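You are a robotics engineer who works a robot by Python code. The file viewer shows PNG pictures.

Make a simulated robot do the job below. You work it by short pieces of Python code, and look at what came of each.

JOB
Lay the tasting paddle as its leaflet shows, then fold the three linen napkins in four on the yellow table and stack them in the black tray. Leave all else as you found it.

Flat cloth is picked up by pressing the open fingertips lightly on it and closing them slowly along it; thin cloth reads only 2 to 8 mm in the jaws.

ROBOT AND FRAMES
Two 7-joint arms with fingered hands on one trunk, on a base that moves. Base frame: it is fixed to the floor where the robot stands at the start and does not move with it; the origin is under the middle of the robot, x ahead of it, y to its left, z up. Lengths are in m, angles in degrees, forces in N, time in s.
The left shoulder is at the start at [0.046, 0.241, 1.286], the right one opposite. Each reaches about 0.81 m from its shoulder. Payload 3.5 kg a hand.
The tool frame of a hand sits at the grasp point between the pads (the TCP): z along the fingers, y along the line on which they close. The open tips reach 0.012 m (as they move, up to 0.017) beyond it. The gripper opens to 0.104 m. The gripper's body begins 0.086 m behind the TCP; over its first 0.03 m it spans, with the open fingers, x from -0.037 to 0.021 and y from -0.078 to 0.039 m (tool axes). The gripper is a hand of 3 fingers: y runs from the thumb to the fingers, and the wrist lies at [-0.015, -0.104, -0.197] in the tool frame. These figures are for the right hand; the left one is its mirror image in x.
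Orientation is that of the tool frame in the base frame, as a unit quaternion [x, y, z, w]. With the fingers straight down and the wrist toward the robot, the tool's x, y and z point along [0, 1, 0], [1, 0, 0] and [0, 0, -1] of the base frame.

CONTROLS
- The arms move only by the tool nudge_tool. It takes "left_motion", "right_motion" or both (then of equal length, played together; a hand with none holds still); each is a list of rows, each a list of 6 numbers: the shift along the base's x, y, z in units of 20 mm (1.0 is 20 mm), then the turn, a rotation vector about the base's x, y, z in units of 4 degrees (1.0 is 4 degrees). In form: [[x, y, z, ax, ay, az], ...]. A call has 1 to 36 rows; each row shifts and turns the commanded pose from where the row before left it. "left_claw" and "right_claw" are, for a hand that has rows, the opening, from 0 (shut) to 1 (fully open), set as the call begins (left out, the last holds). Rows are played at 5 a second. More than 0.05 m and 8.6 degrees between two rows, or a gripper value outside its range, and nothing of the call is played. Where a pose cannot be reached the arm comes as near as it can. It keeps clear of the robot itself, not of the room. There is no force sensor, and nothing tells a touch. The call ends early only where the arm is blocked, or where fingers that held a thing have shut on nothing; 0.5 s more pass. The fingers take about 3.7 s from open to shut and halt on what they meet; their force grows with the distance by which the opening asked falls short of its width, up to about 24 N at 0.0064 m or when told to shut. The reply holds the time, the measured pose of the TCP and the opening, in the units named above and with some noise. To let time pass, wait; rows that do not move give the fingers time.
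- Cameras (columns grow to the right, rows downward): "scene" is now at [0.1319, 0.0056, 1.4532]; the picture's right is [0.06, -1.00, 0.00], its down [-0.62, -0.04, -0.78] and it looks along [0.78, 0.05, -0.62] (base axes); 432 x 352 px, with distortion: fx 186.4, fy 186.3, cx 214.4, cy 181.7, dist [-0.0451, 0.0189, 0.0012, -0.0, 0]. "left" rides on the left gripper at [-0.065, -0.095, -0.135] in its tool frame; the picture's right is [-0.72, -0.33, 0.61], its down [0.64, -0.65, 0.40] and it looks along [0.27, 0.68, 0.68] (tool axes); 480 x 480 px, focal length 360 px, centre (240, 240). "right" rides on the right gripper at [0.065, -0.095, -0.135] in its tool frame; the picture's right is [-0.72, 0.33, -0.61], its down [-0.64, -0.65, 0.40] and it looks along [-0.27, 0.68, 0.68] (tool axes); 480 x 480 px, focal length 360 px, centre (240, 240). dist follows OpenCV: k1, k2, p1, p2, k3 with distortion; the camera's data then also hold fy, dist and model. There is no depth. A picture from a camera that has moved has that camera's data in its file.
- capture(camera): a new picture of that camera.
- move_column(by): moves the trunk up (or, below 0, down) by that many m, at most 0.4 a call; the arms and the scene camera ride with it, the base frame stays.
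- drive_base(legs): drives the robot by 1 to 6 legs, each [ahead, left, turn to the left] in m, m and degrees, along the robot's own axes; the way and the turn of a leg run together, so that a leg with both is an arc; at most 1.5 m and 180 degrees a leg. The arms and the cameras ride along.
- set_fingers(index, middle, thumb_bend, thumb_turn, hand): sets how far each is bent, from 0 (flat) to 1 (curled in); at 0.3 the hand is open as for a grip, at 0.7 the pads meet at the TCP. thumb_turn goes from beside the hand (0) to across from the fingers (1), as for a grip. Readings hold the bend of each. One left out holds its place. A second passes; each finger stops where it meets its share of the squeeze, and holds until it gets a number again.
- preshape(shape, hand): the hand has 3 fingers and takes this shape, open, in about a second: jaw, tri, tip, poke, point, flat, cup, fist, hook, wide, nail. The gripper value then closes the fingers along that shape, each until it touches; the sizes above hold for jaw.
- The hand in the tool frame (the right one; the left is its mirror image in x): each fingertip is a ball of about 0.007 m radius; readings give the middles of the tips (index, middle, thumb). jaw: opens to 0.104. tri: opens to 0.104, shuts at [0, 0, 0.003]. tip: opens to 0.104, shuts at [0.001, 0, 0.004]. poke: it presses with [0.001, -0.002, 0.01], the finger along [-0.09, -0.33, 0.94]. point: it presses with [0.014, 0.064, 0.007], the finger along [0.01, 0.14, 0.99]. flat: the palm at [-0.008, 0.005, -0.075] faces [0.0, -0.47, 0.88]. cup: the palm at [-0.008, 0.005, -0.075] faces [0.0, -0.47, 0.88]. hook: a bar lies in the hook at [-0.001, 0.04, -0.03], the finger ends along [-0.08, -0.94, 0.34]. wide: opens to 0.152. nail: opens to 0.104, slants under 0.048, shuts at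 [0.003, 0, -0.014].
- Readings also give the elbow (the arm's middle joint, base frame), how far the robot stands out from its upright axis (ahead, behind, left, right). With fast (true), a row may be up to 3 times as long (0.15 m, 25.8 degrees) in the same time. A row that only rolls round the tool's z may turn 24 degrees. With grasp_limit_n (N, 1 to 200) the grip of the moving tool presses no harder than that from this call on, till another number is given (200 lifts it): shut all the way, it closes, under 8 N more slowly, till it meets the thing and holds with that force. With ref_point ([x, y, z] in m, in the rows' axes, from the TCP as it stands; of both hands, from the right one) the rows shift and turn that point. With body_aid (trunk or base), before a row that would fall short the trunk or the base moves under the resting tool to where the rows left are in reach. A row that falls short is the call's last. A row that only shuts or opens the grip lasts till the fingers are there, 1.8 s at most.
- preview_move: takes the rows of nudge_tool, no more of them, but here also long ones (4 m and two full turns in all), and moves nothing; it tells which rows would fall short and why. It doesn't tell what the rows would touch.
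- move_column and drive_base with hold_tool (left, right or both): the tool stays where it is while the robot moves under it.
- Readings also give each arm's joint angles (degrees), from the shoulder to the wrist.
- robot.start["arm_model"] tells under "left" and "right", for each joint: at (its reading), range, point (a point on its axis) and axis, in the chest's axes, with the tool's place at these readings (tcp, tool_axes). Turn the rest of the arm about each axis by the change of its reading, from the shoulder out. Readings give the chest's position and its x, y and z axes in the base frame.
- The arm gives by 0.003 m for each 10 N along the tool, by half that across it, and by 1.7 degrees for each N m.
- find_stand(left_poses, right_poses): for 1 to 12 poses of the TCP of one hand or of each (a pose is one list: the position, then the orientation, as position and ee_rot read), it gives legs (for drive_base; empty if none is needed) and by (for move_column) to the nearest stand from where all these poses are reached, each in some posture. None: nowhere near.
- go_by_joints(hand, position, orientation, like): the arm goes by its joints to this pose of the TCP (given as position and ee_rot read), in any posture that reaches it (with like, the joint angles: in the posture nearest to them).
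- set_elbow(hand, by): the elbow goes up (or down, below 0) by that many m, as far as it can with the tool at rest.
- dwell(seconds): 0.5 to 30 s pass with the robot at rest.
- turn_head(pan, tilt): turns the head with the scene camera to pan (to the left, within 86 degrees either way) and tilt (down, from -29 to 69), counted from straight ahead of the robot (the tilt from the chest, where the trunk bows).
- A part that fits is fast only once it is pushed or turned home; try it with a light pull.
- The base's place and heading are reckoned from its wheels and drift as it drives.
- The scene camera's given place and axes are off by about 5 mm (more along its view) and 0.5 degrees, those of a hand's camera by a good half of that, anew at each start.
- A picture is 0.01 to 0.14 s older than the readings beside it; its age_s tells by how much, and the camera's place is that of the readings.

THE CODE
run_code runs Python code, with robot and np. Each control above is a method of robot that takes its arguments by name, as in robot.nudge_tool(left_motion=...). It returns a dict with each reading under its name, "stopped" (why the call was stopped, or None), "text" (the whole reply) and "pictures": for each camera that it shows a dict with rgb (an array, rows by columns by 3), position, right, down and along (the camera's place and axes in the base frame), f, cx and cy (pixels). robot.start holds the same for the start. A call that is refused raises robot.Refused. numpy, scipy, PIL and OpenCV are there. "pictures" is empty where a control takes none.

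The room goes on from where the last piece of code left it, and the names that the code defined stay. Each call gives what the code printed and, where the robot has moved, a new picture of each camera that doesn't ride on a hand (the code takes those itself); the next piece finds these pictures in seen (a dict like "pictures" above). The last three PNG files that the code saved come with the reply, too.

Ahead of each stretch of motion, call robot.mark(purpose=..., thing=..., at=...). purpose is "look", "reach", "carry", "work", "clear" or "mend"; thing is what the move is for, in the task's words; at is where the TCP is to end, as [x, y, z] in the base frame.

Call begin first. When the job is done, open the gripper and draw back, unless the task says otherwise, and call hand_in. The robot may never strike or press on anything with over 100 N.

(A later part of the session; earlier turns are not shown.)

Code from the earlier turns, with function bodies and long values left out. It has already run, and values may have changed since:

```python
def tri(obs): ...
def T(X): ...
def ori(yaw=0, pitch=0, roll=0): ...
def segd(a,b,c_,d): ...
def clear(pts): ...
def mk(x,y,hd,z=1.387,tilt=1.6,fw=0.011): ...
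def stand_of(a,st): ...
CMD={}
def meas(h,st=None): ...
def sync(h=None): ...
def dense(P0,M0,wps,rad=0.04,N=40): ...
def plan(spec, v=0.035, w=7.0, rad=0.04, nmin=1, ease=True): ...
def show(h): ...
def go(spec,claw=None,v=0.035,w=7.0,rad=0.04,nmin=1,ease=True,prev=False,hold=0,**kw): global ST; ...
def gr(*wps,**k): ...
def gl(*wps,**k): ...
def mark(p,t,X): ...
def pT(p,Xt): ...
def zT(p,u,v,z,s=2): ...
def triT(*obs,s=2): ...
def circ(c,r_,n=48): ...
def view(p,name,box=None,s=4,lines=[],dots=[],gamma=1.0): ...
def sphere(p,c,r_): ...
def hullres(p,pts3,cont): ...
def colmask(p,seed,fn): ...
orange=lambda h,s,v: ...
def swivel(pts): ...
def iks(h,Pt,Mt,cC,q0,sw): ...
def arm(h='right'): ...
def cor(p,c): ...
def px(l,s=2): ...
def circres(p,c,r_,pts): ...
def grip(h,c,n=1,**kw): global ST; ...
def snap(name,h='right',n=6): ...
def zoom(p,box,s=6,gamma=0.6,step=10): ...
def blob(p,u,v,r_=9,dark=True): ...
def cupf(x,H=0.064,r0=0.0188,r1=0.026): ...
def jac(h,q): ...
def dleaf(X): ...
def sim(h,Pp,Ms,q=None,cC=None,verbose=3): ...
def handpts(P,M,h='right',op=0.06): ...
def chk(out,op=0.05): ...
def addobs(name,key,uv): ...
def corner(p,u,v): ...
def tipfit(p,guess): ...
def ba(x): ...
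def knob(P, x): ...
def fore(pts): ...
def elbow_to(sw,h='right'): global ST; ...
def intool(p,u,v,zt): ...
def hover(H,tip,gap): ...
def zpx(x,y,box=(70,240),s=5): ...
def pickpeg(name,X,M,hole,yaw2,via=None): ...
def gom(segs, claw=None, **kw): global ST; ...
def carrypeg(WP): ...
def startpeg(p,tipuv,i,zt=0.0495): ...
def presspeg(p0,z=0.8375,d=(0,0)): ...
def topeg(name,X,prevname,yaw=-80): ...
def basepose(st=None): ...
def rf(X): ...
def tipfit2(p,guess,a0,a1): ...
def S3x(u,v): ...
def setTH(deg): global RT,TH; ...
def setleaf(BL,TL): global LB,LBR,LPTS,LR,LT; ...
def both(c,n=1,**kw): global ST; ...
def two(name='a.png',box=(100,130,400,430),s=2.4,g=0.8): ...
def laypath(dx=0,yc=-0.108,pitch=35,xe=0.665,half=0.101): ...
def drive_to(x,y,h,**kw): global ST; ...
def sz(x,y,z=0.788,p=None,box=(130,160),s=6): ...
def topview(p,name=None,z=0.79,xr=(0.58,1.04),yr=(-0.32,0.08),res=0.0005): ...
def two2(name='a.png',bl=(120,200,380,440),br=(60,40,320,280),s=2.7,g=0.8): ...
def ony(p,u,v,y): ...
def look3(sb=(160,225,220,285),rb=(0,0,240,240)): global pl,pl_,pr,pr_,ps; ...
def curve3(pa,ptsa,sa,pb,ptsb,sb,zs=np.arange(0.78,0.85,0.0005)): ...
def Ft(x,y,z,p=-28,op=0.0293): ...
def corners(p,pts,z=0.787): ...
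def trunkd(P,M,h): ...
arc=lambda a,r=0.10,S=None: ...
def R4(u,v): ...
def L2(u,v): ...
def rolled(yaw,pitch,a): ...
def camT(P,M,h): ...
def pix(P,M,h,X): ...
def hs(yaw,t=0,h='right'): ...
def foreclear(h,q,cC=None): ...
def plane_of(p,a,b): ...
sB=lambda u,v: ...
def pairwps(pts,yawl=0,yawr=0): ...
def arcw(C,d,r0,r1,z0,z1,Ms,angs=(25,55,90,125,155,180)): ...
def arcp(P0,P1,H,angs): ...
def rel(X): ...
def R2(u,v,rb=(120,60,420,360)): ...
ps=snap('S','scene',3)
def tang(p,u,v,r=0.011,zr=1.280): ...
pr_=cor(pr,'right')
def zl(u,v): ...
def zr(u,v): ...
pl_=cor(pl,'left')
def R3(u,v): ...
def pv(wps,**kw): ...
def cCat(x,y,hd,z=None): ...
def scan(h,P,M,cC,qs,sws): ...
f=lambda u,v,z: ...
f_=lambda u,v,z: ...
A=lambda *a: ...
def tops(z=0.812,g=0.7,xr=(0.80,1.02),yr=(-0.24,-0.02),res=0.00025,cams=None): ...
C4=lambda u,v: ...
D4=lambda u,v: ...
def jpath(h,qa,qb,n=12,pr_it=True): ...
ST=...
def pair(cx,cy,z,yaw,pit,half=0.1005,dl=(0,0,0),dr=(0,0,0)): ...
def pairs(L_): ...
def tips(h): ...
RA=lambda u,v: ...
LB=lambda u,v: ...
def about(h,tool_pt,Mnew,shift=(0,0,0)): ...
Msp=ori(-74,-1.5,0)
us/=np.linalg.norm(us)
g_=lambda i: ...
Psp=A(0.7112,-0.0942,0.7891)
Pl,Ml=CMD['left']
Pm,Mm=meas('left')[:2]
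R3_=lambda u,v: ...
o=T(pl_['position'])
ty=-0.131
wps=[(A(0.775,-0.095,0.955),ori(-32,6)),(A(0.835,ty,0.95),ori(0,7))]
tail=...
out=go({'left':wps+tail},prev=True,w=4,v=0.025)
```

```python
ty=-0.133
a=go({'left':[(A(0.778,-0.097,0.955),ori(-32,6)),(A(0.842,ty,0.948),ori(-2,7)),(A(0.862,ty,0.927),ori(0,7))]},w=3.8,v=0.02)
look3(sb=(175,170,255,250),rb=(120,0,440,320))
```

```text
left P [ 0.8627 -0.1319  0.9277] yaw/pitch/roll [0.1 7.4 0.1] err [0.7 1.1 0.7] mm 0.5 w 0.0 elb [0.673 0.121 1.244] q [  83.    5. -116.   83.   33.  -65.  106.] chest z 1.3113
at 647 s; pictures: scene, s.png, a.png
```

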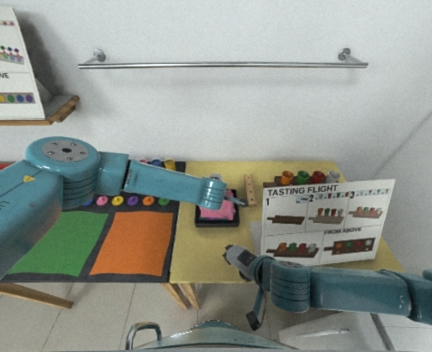

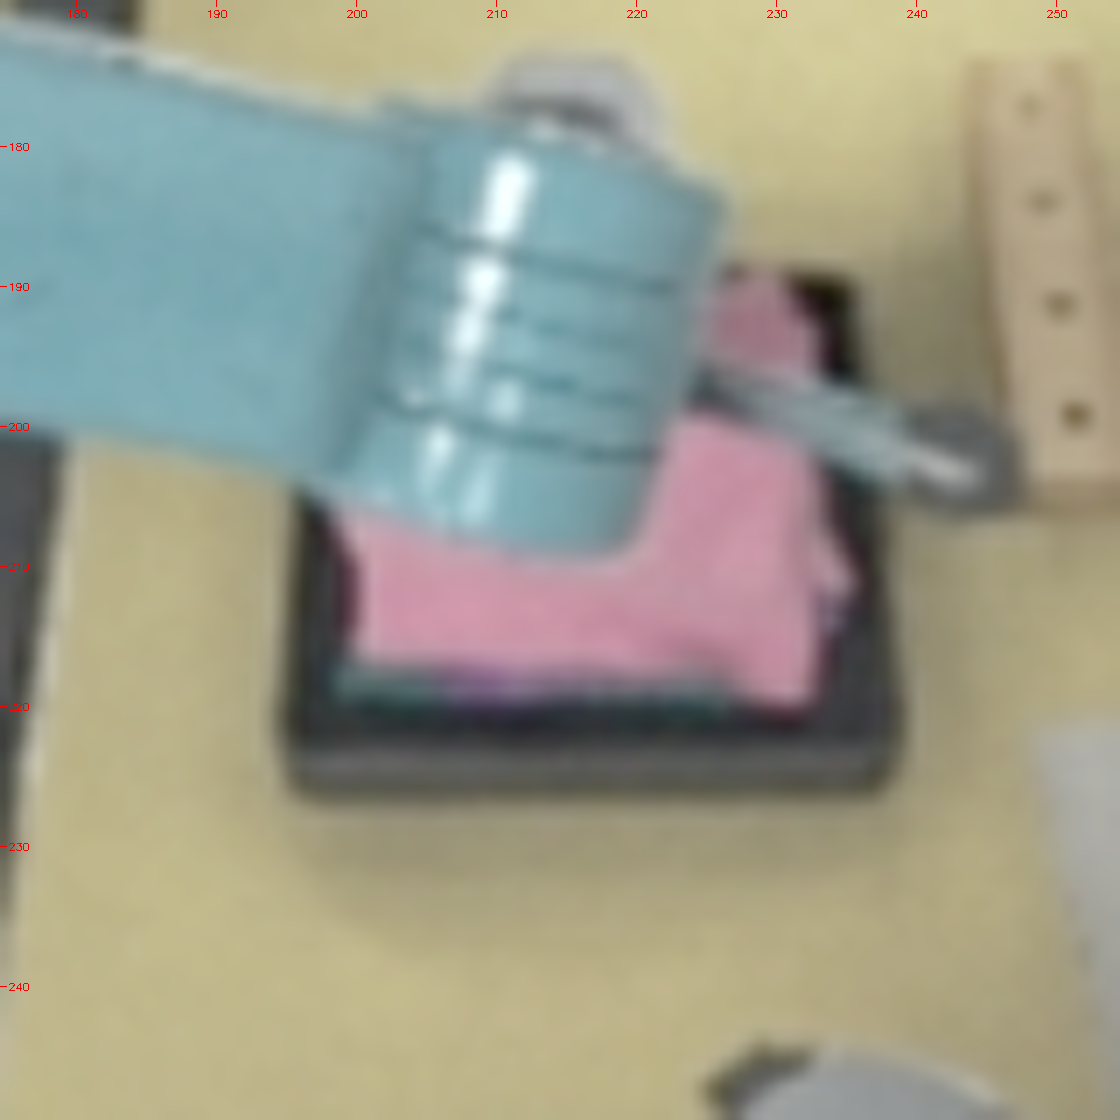

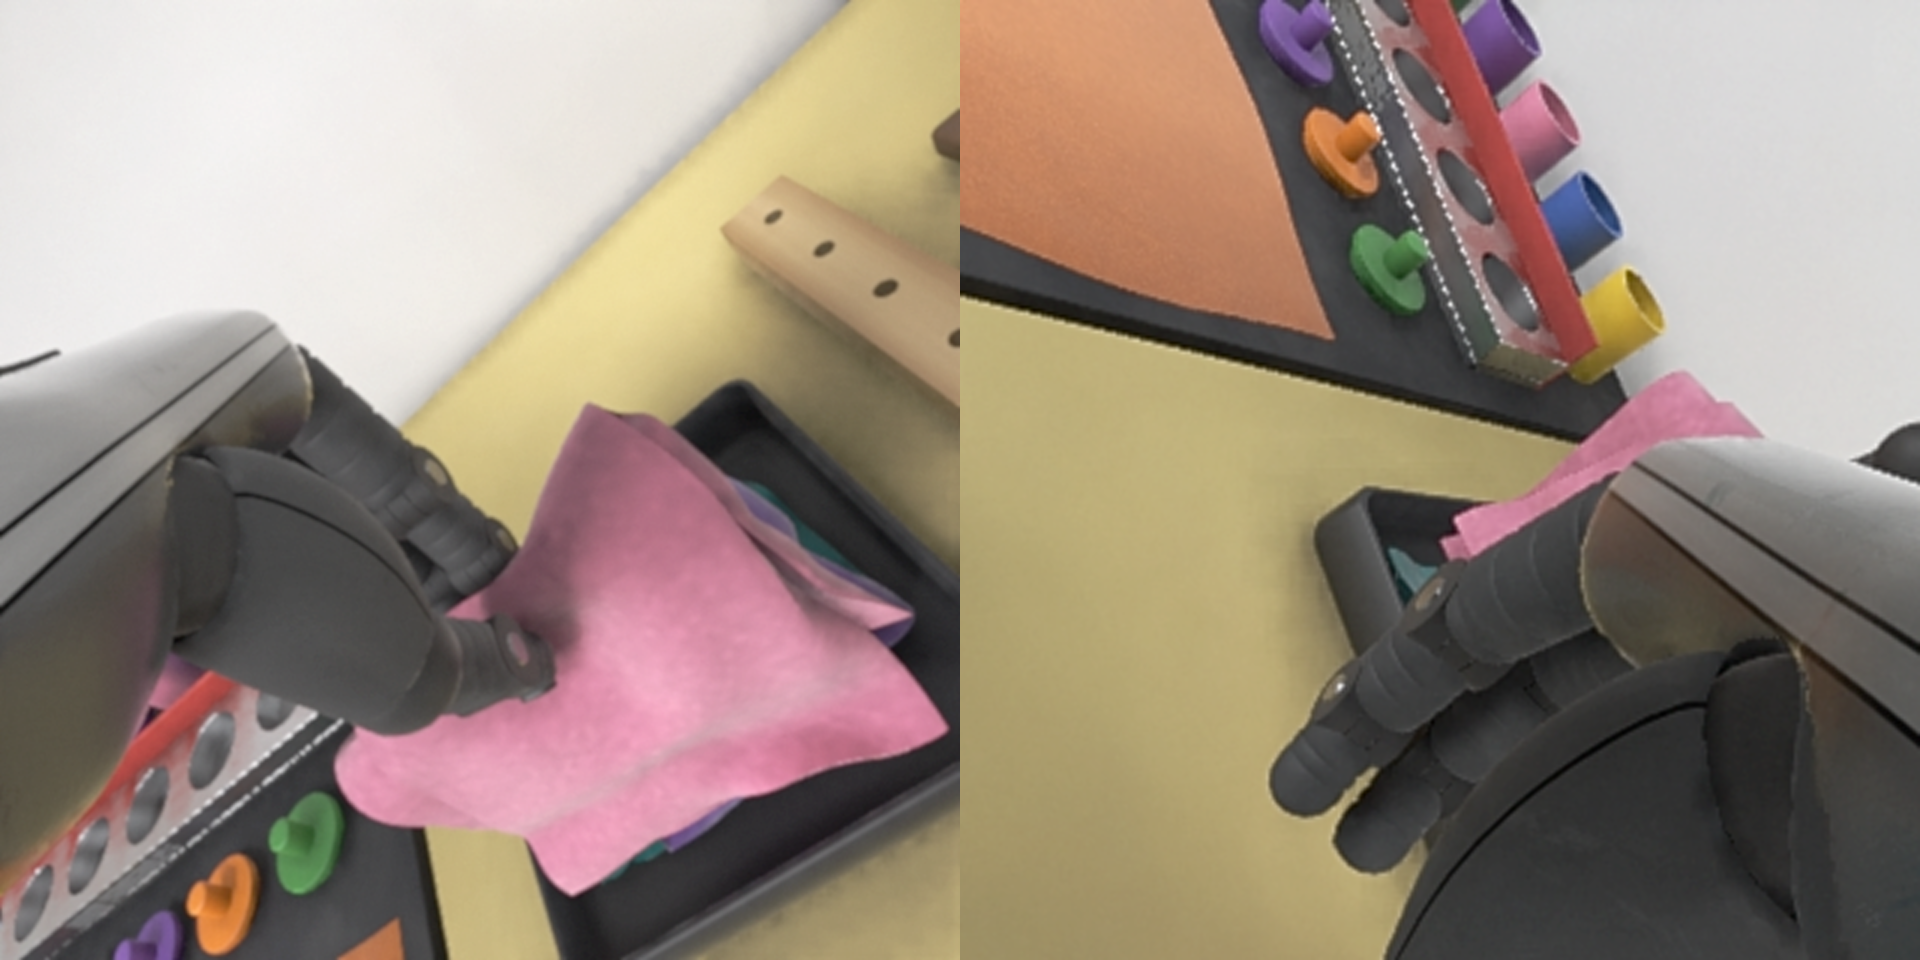

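```python
for nm,l,s_ in [('top tube',(948,728),(232.3,220.3)),('bottom tube',(912,614),(235.7,211)),('L4c',(575,895),(200,217))]:
    X,e=tri([(pl_,*L2(*l)),(ps,*s_)]);print(nm,T(X).round(3),e)
X,e=tri([(pl_,*L2(575,895)),(pr_,120+(1453-960+.5)/3-.5,(520+.5)/3-.5)]);print('L4c',T(X).round(3),e)
for z in (0.815,0.825,0.835): print('L3c',zT(pr_,(120+(1440-960+.5)/3-.5),(541+.5)/3-.5,z,1).round(3))
```

```text
top tube [ 0.828 -0.192  0.82 ] [0.0012, 0.0012]
bottom tube [ 0.831 -0.202  0.88 ] [0.0004, 0.0004]
L4c [ 0.844 -0.065  0.821] [0.0007, 0.0007]
L4c [ 0.84  -0.071  0.833] [0.0006, 0.0006]
L3c [ 0.856 -0.069  0.815]
L3c [ 0.839 -0.075  0.825]
L3c [ 0.822 -0.081  0.835]
at 647 s; pictures: none, as the robot has not moved
```

```python
wps=[(A(0.870,ty,0.914),ori(0,7)),(A(0.893,ty,0.893),ori(0,8)),(A(0.919,ty,0.869),ori(0,10)),(A(0.937,ty,0.849),ori(0,12)),(A(0.941,ty,0.840),ori(0,13))]
out=go({'left':wps+[(A(0.961,ty,0.843),ori(0,14)),(A(0.965,ty,0.88),ori(0,14))]},prev=True,v=0.011,w=4,rad=0.015)
a=go({'left':wps},v=0.011,w=4,rad=0.015)
look3(sb=(175,170,255,250),rb=(120,0,440,320)); tops(z=0.822)
```

```text
17 every row is in reach
left fingertips at the last pose, as now bent (base frame): [[0.877, 0.435, 0.878], [0.868, 0.451, 0.876], [0.861, 0.433, 0.874]]
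left P [ 0.941  -0.1315  0.8407] yaw/pitch/roll [-0.  13.3  0.1] err [0.  1.5 0.7] mm 0.3 w 0.0 elb [0.632 0.056 1.158] q [  65.   -7. -110.   39.   19.  -44.   97.] chest z 1.31
at 651 s; pictures: scene, s.png, a.png, t.png
```

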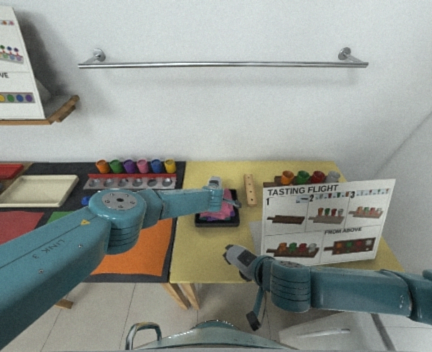

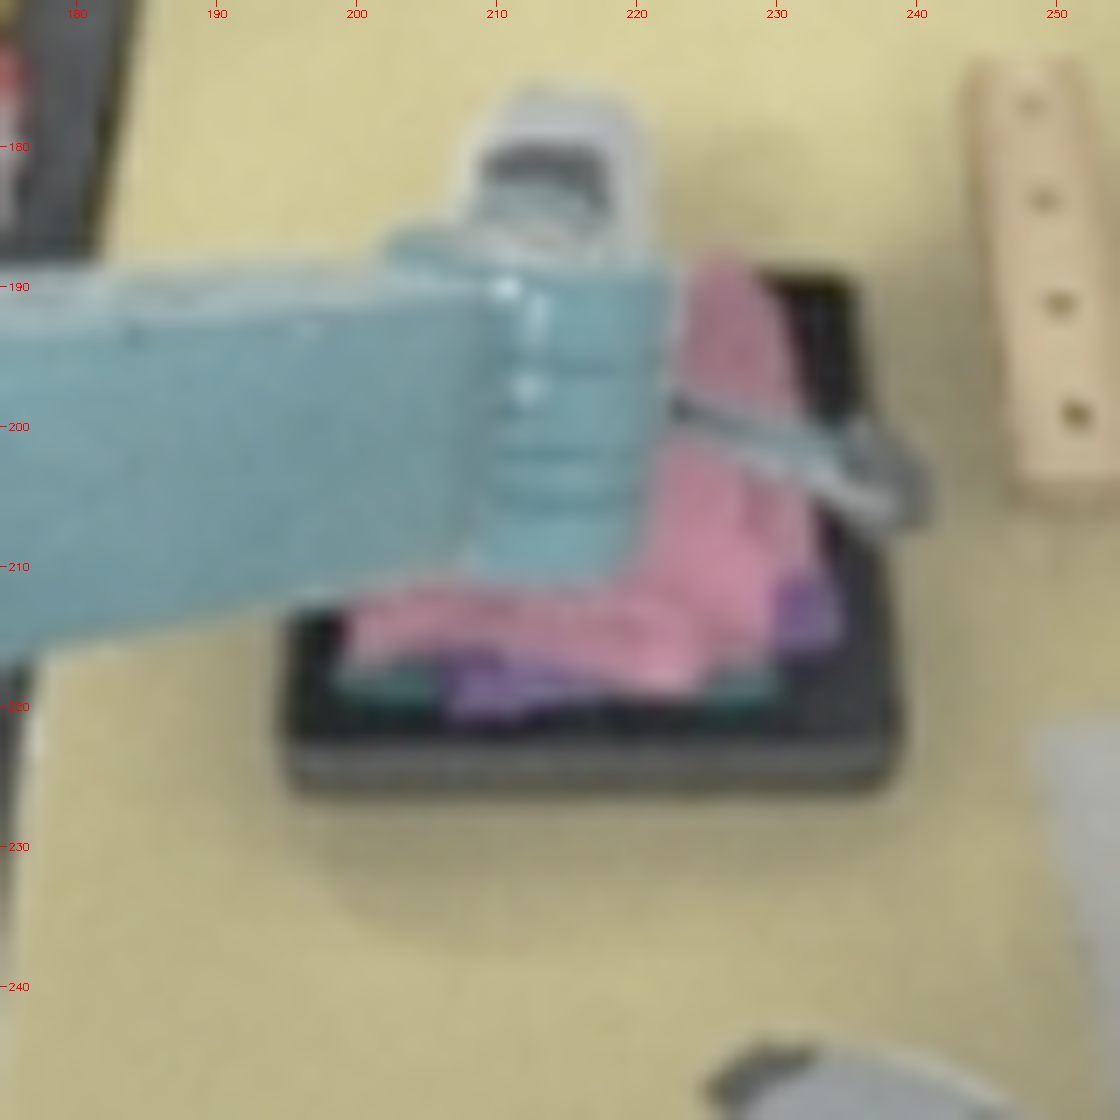

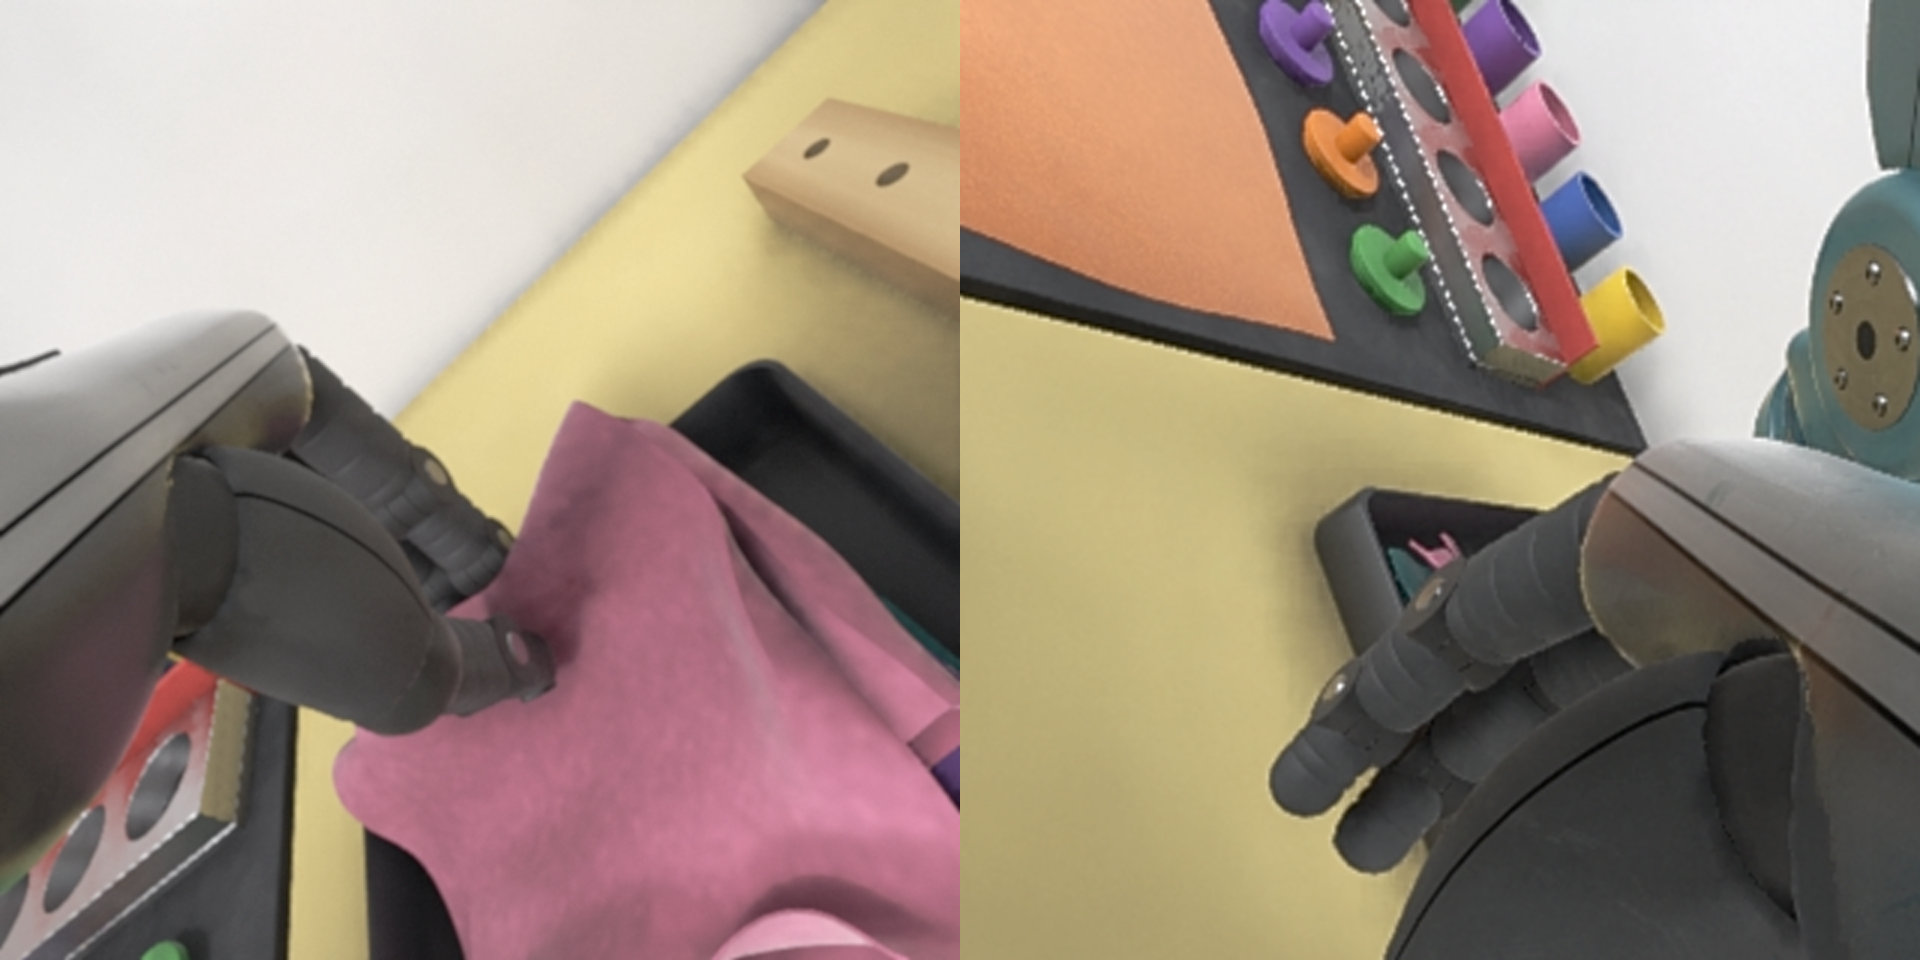

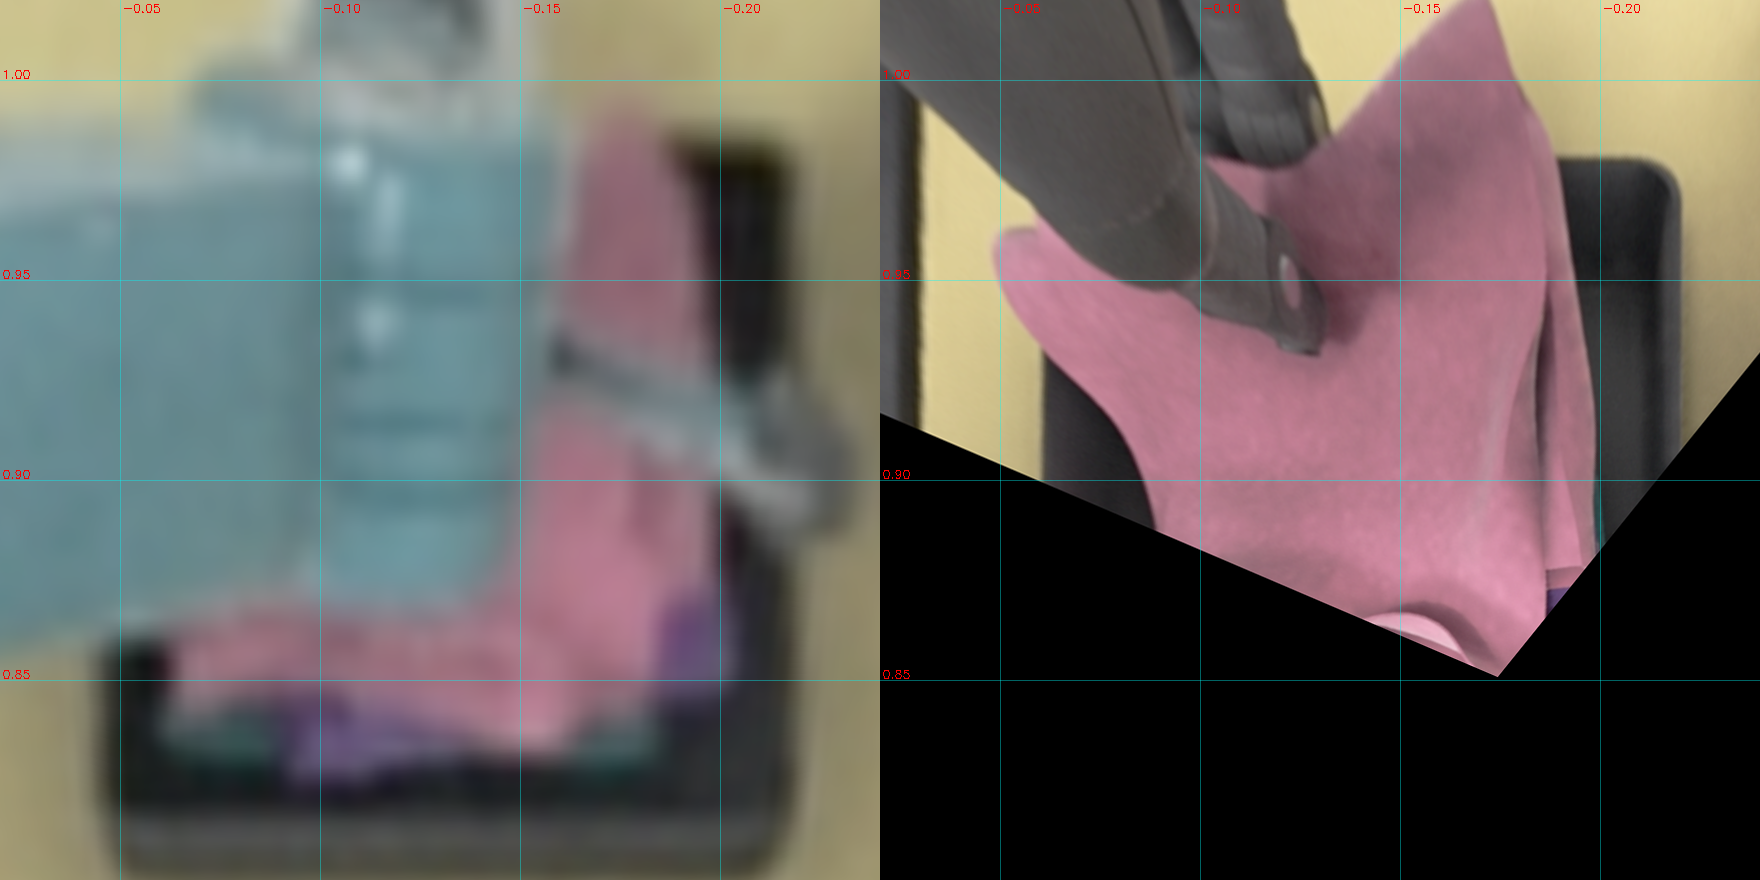

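```python
mark('clear','pink napkin',(0.86,-0.10,0.96))
a=gom([({'left':[(A(0.956,ty,0.844),ori(0,14))]},dict(v=0.0022,ease=False)),
       ({'left':[(A(0.960,ty,0.865),ori(0,14)),(A(0.95,ty,0.905),ori(0,11)),(A(0.90,-0.125,0.945),ori(0,4)),(A(0.855,-0.105,0.96),ori(-4,-4))]},dict(v=0.02,w=4,rad=0.025))],claw=0.42)
look3(sb=(175,170,255,250),rb=(120,0,440,320)); tops(z=0.822)
```

```text
left P [ 0.8556 -0.1031  0.9604] yaw/pitch/roll [-4.  -3.8 -0.1] err [0.6 1.9 0.4] mm 0.2 w 0.0446 elb [0.656 0.173 1.203] q [ 72.  16. -89.  87.  38. -73.  75.] chest z 1.3107
at 655 s; pictures: scene, s.png, a.png, t.png
```

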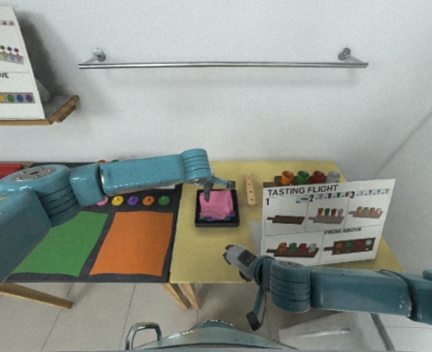

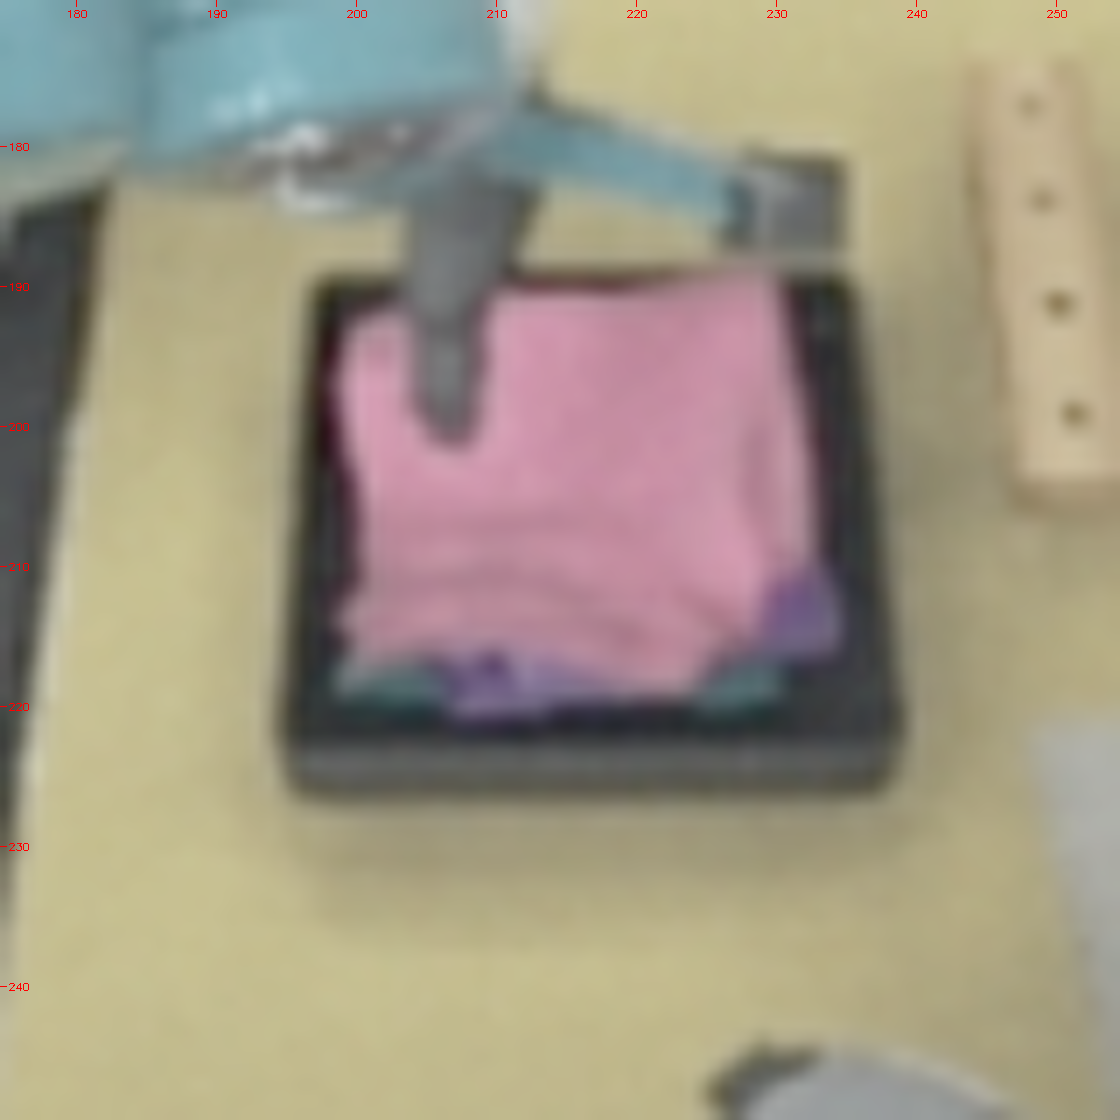

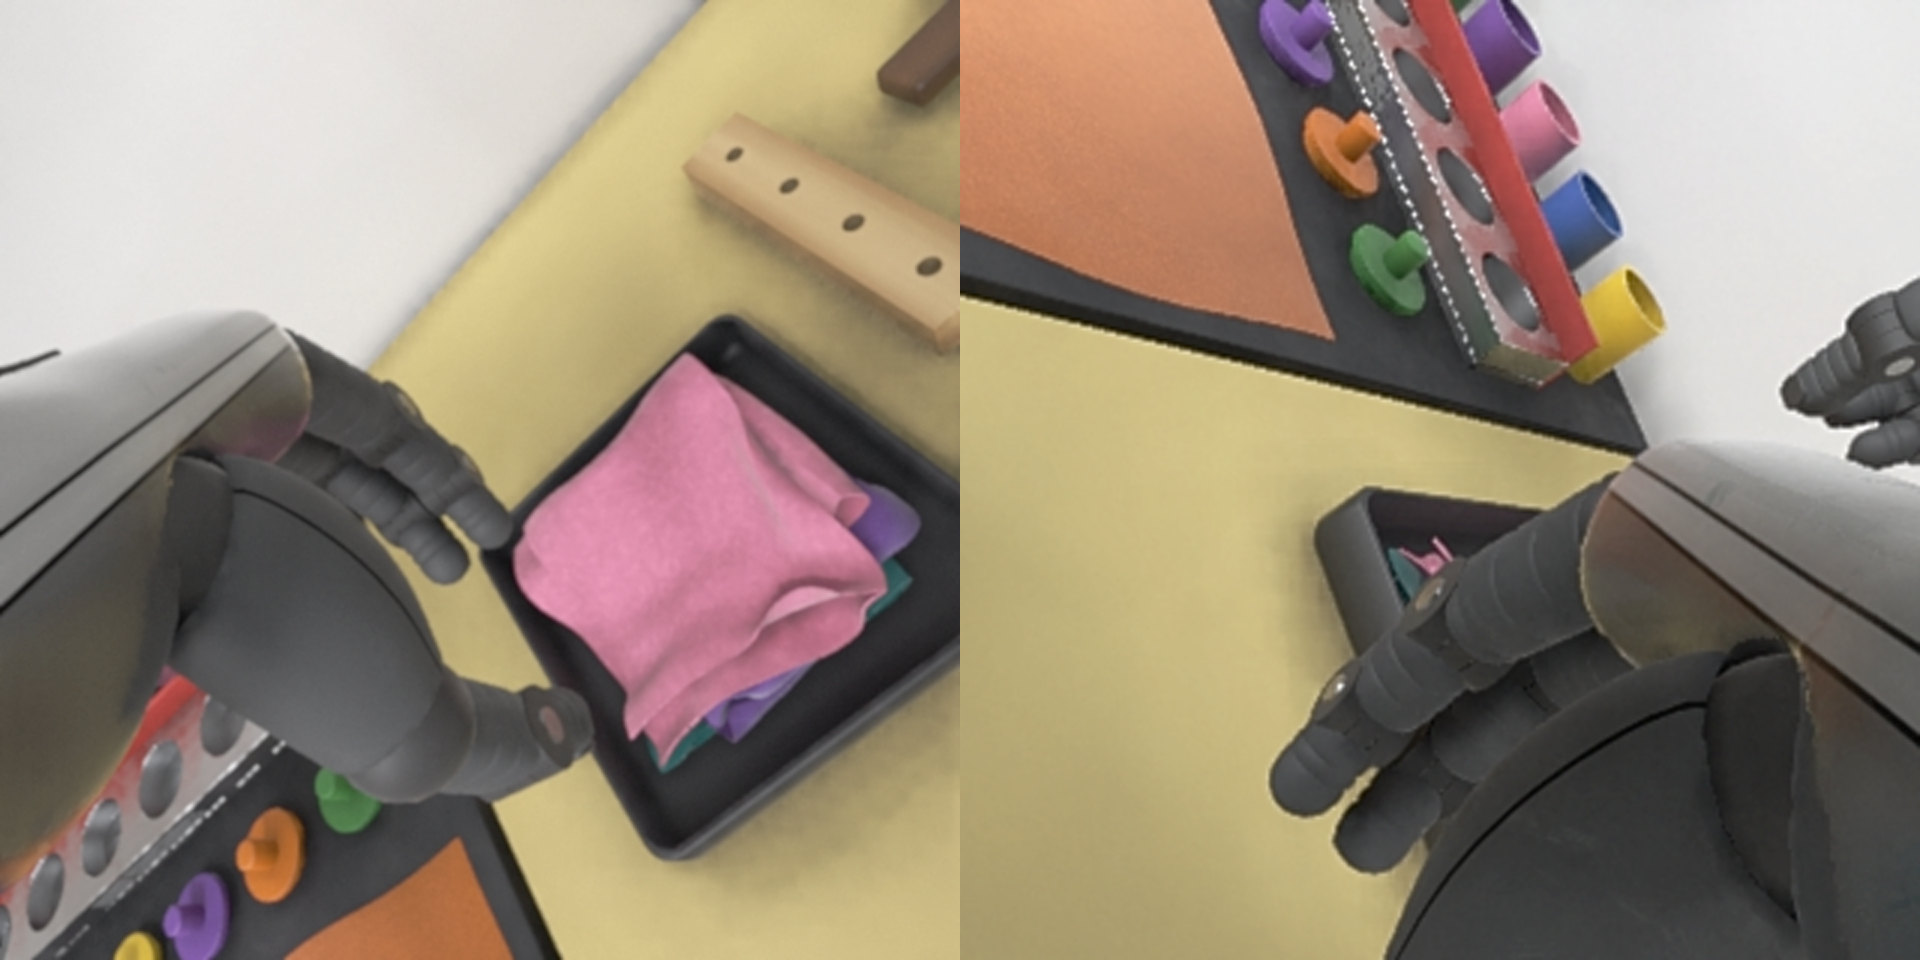

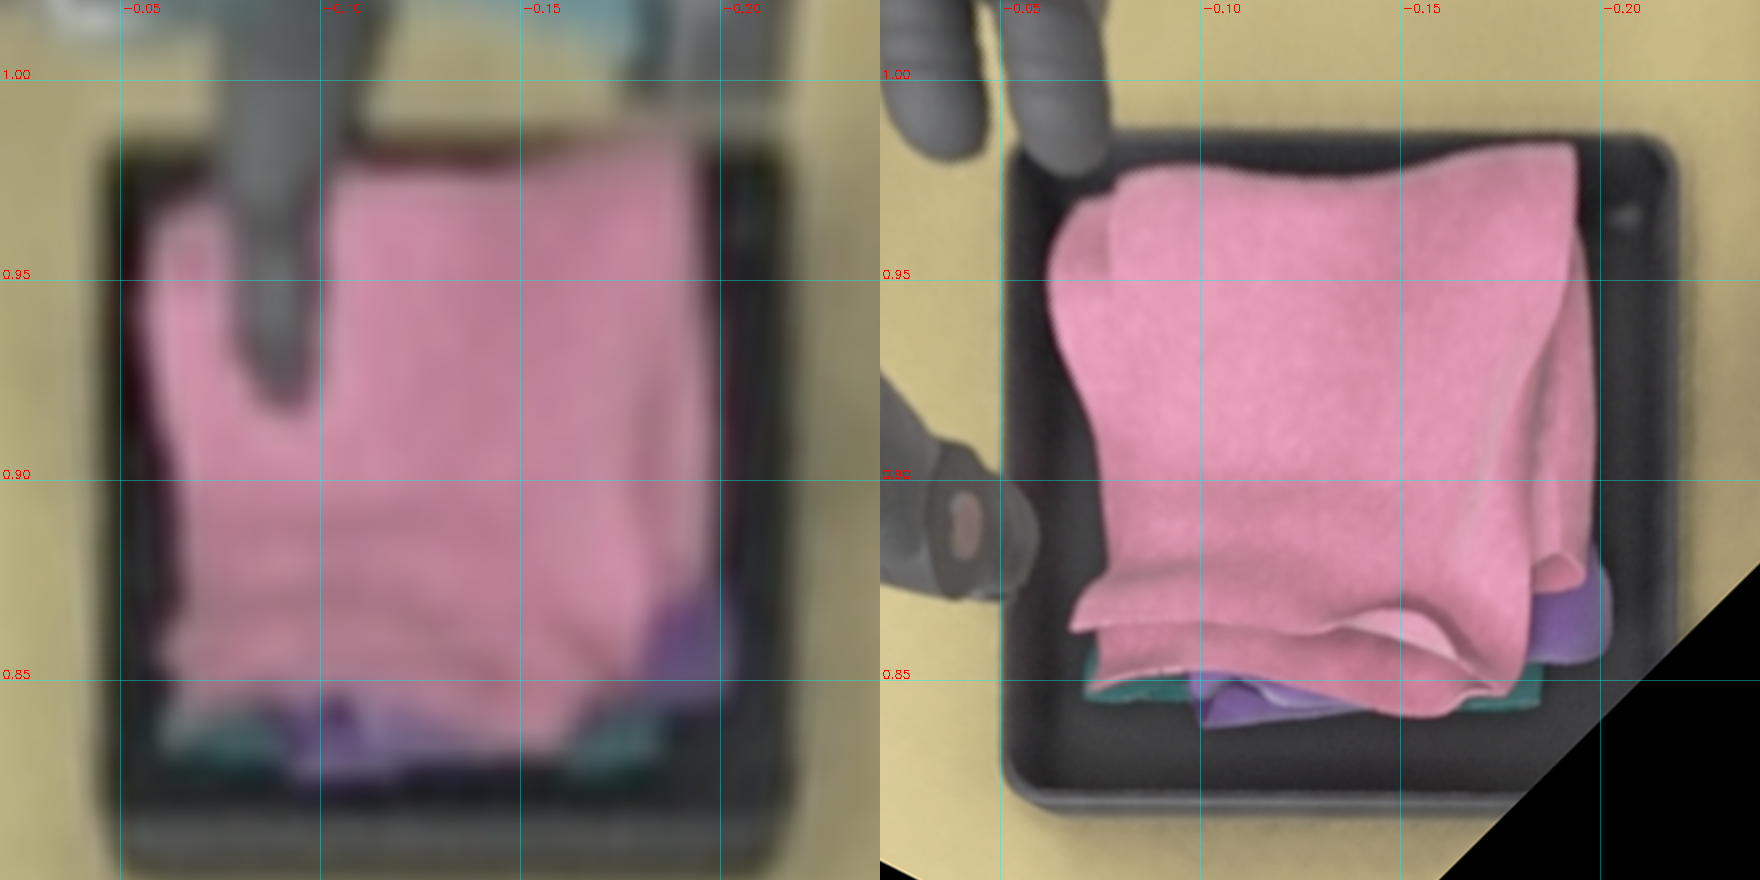

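```python
mark('clear','stack of napkins in the black tray',A(0.76,0.0,1.02))
r=go({'left':[(A(0.76,0.0,1.02),ori(-10,0))]},claw=0.8)
show('left'); show('right')
```

```text
left P [0.7595 0.0017 1.0207] yaw/pitch/roll [-10.    0.2  -0.1] err [-0.5  1.7  0.7] mm 0.3 w 0.0821 elb [0.603 0.309 1.236] q [ 75.  44. -90. 128.  36. -79.  78.] chest z 1.3111
left P [0.7595 0.0017 1.0207] yaw/pitch/roll [-10.    0.2  -0.1] err [-0.5  1.7  0.7] mm 0.3 w 0.0821 elb [0.603 0.309 1.236] q [ 75.  44. -90. 128.  36. -79.  78.] chest z 1.3111
right P [ 0.6295 -0.1897  0.8948] yaw/pitch/roll [38.3  2.1 -5.1] err [-0.5  0.3 -0.2] mm 0.3 w 0.0405 elb [ 0.504 -0.534  1.098] q [ 34.  40. -84. 131.   2. -70.  51.] chest z 1.3111
at 656 s; pictures: scene
```

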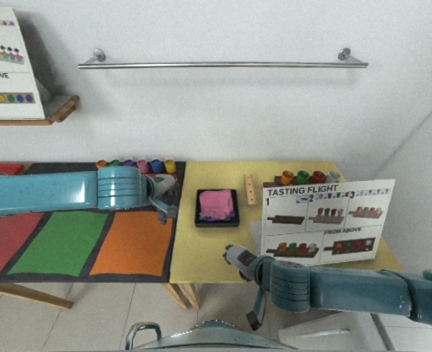

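```python
from PIL import Image
s=robot.capture(camera='scene')['pictures']['scene']['rgb']
Image.fromarray(s[130:300,150:400]).resize((1250,850),Image.LANCZOS).save('/tmp/final_scene.png')
l=robot.capture(camera='left')['pictures']['left']['rgb']
rr=robot.capture(camera='right')['pictures']['right']['rgb']
Image.fromarray(np.hstack([l,rr])).resize((1440,720),Image.LANCZOS).save('/tmp/final_hands.png')
```

```text
at 656 s; pictures: final_scene.png, final_hands.png
```

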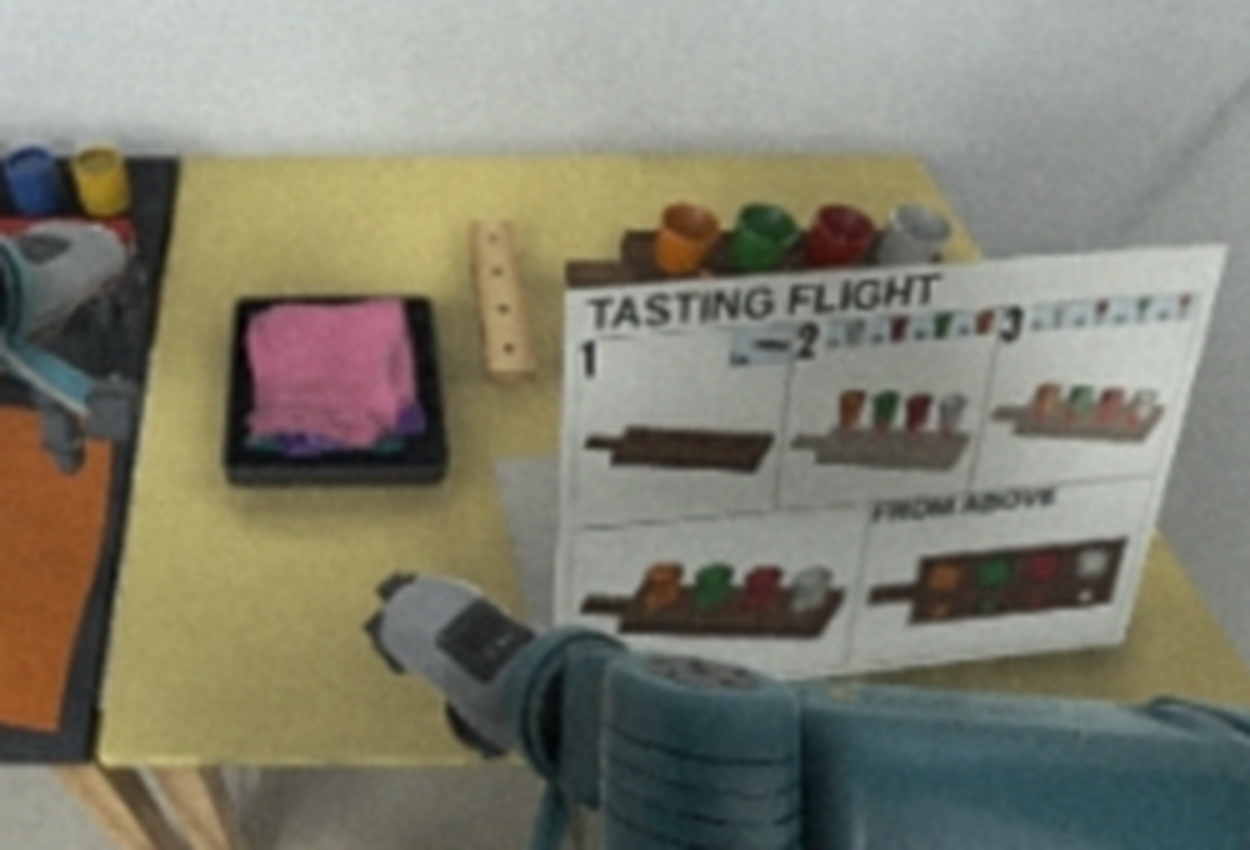

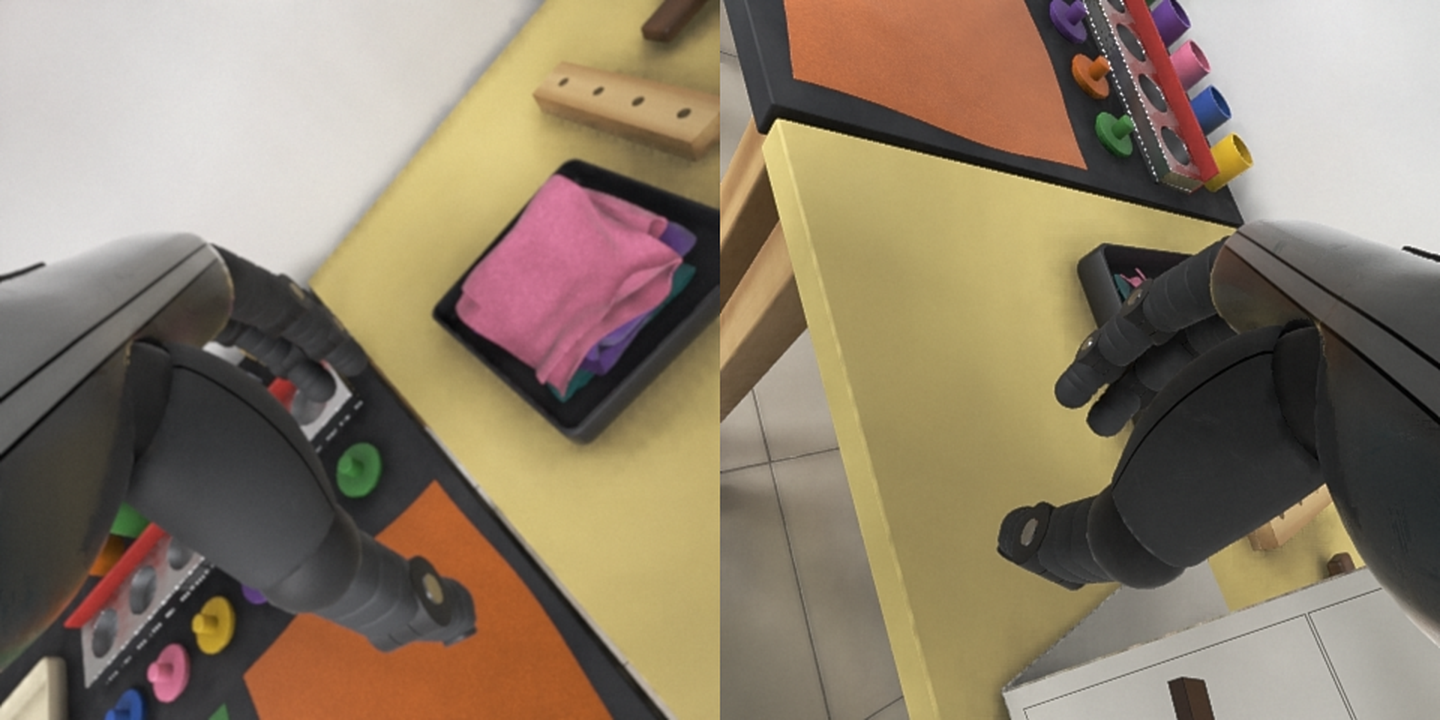

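Request:
hand_in()

```text
Handed in.
```

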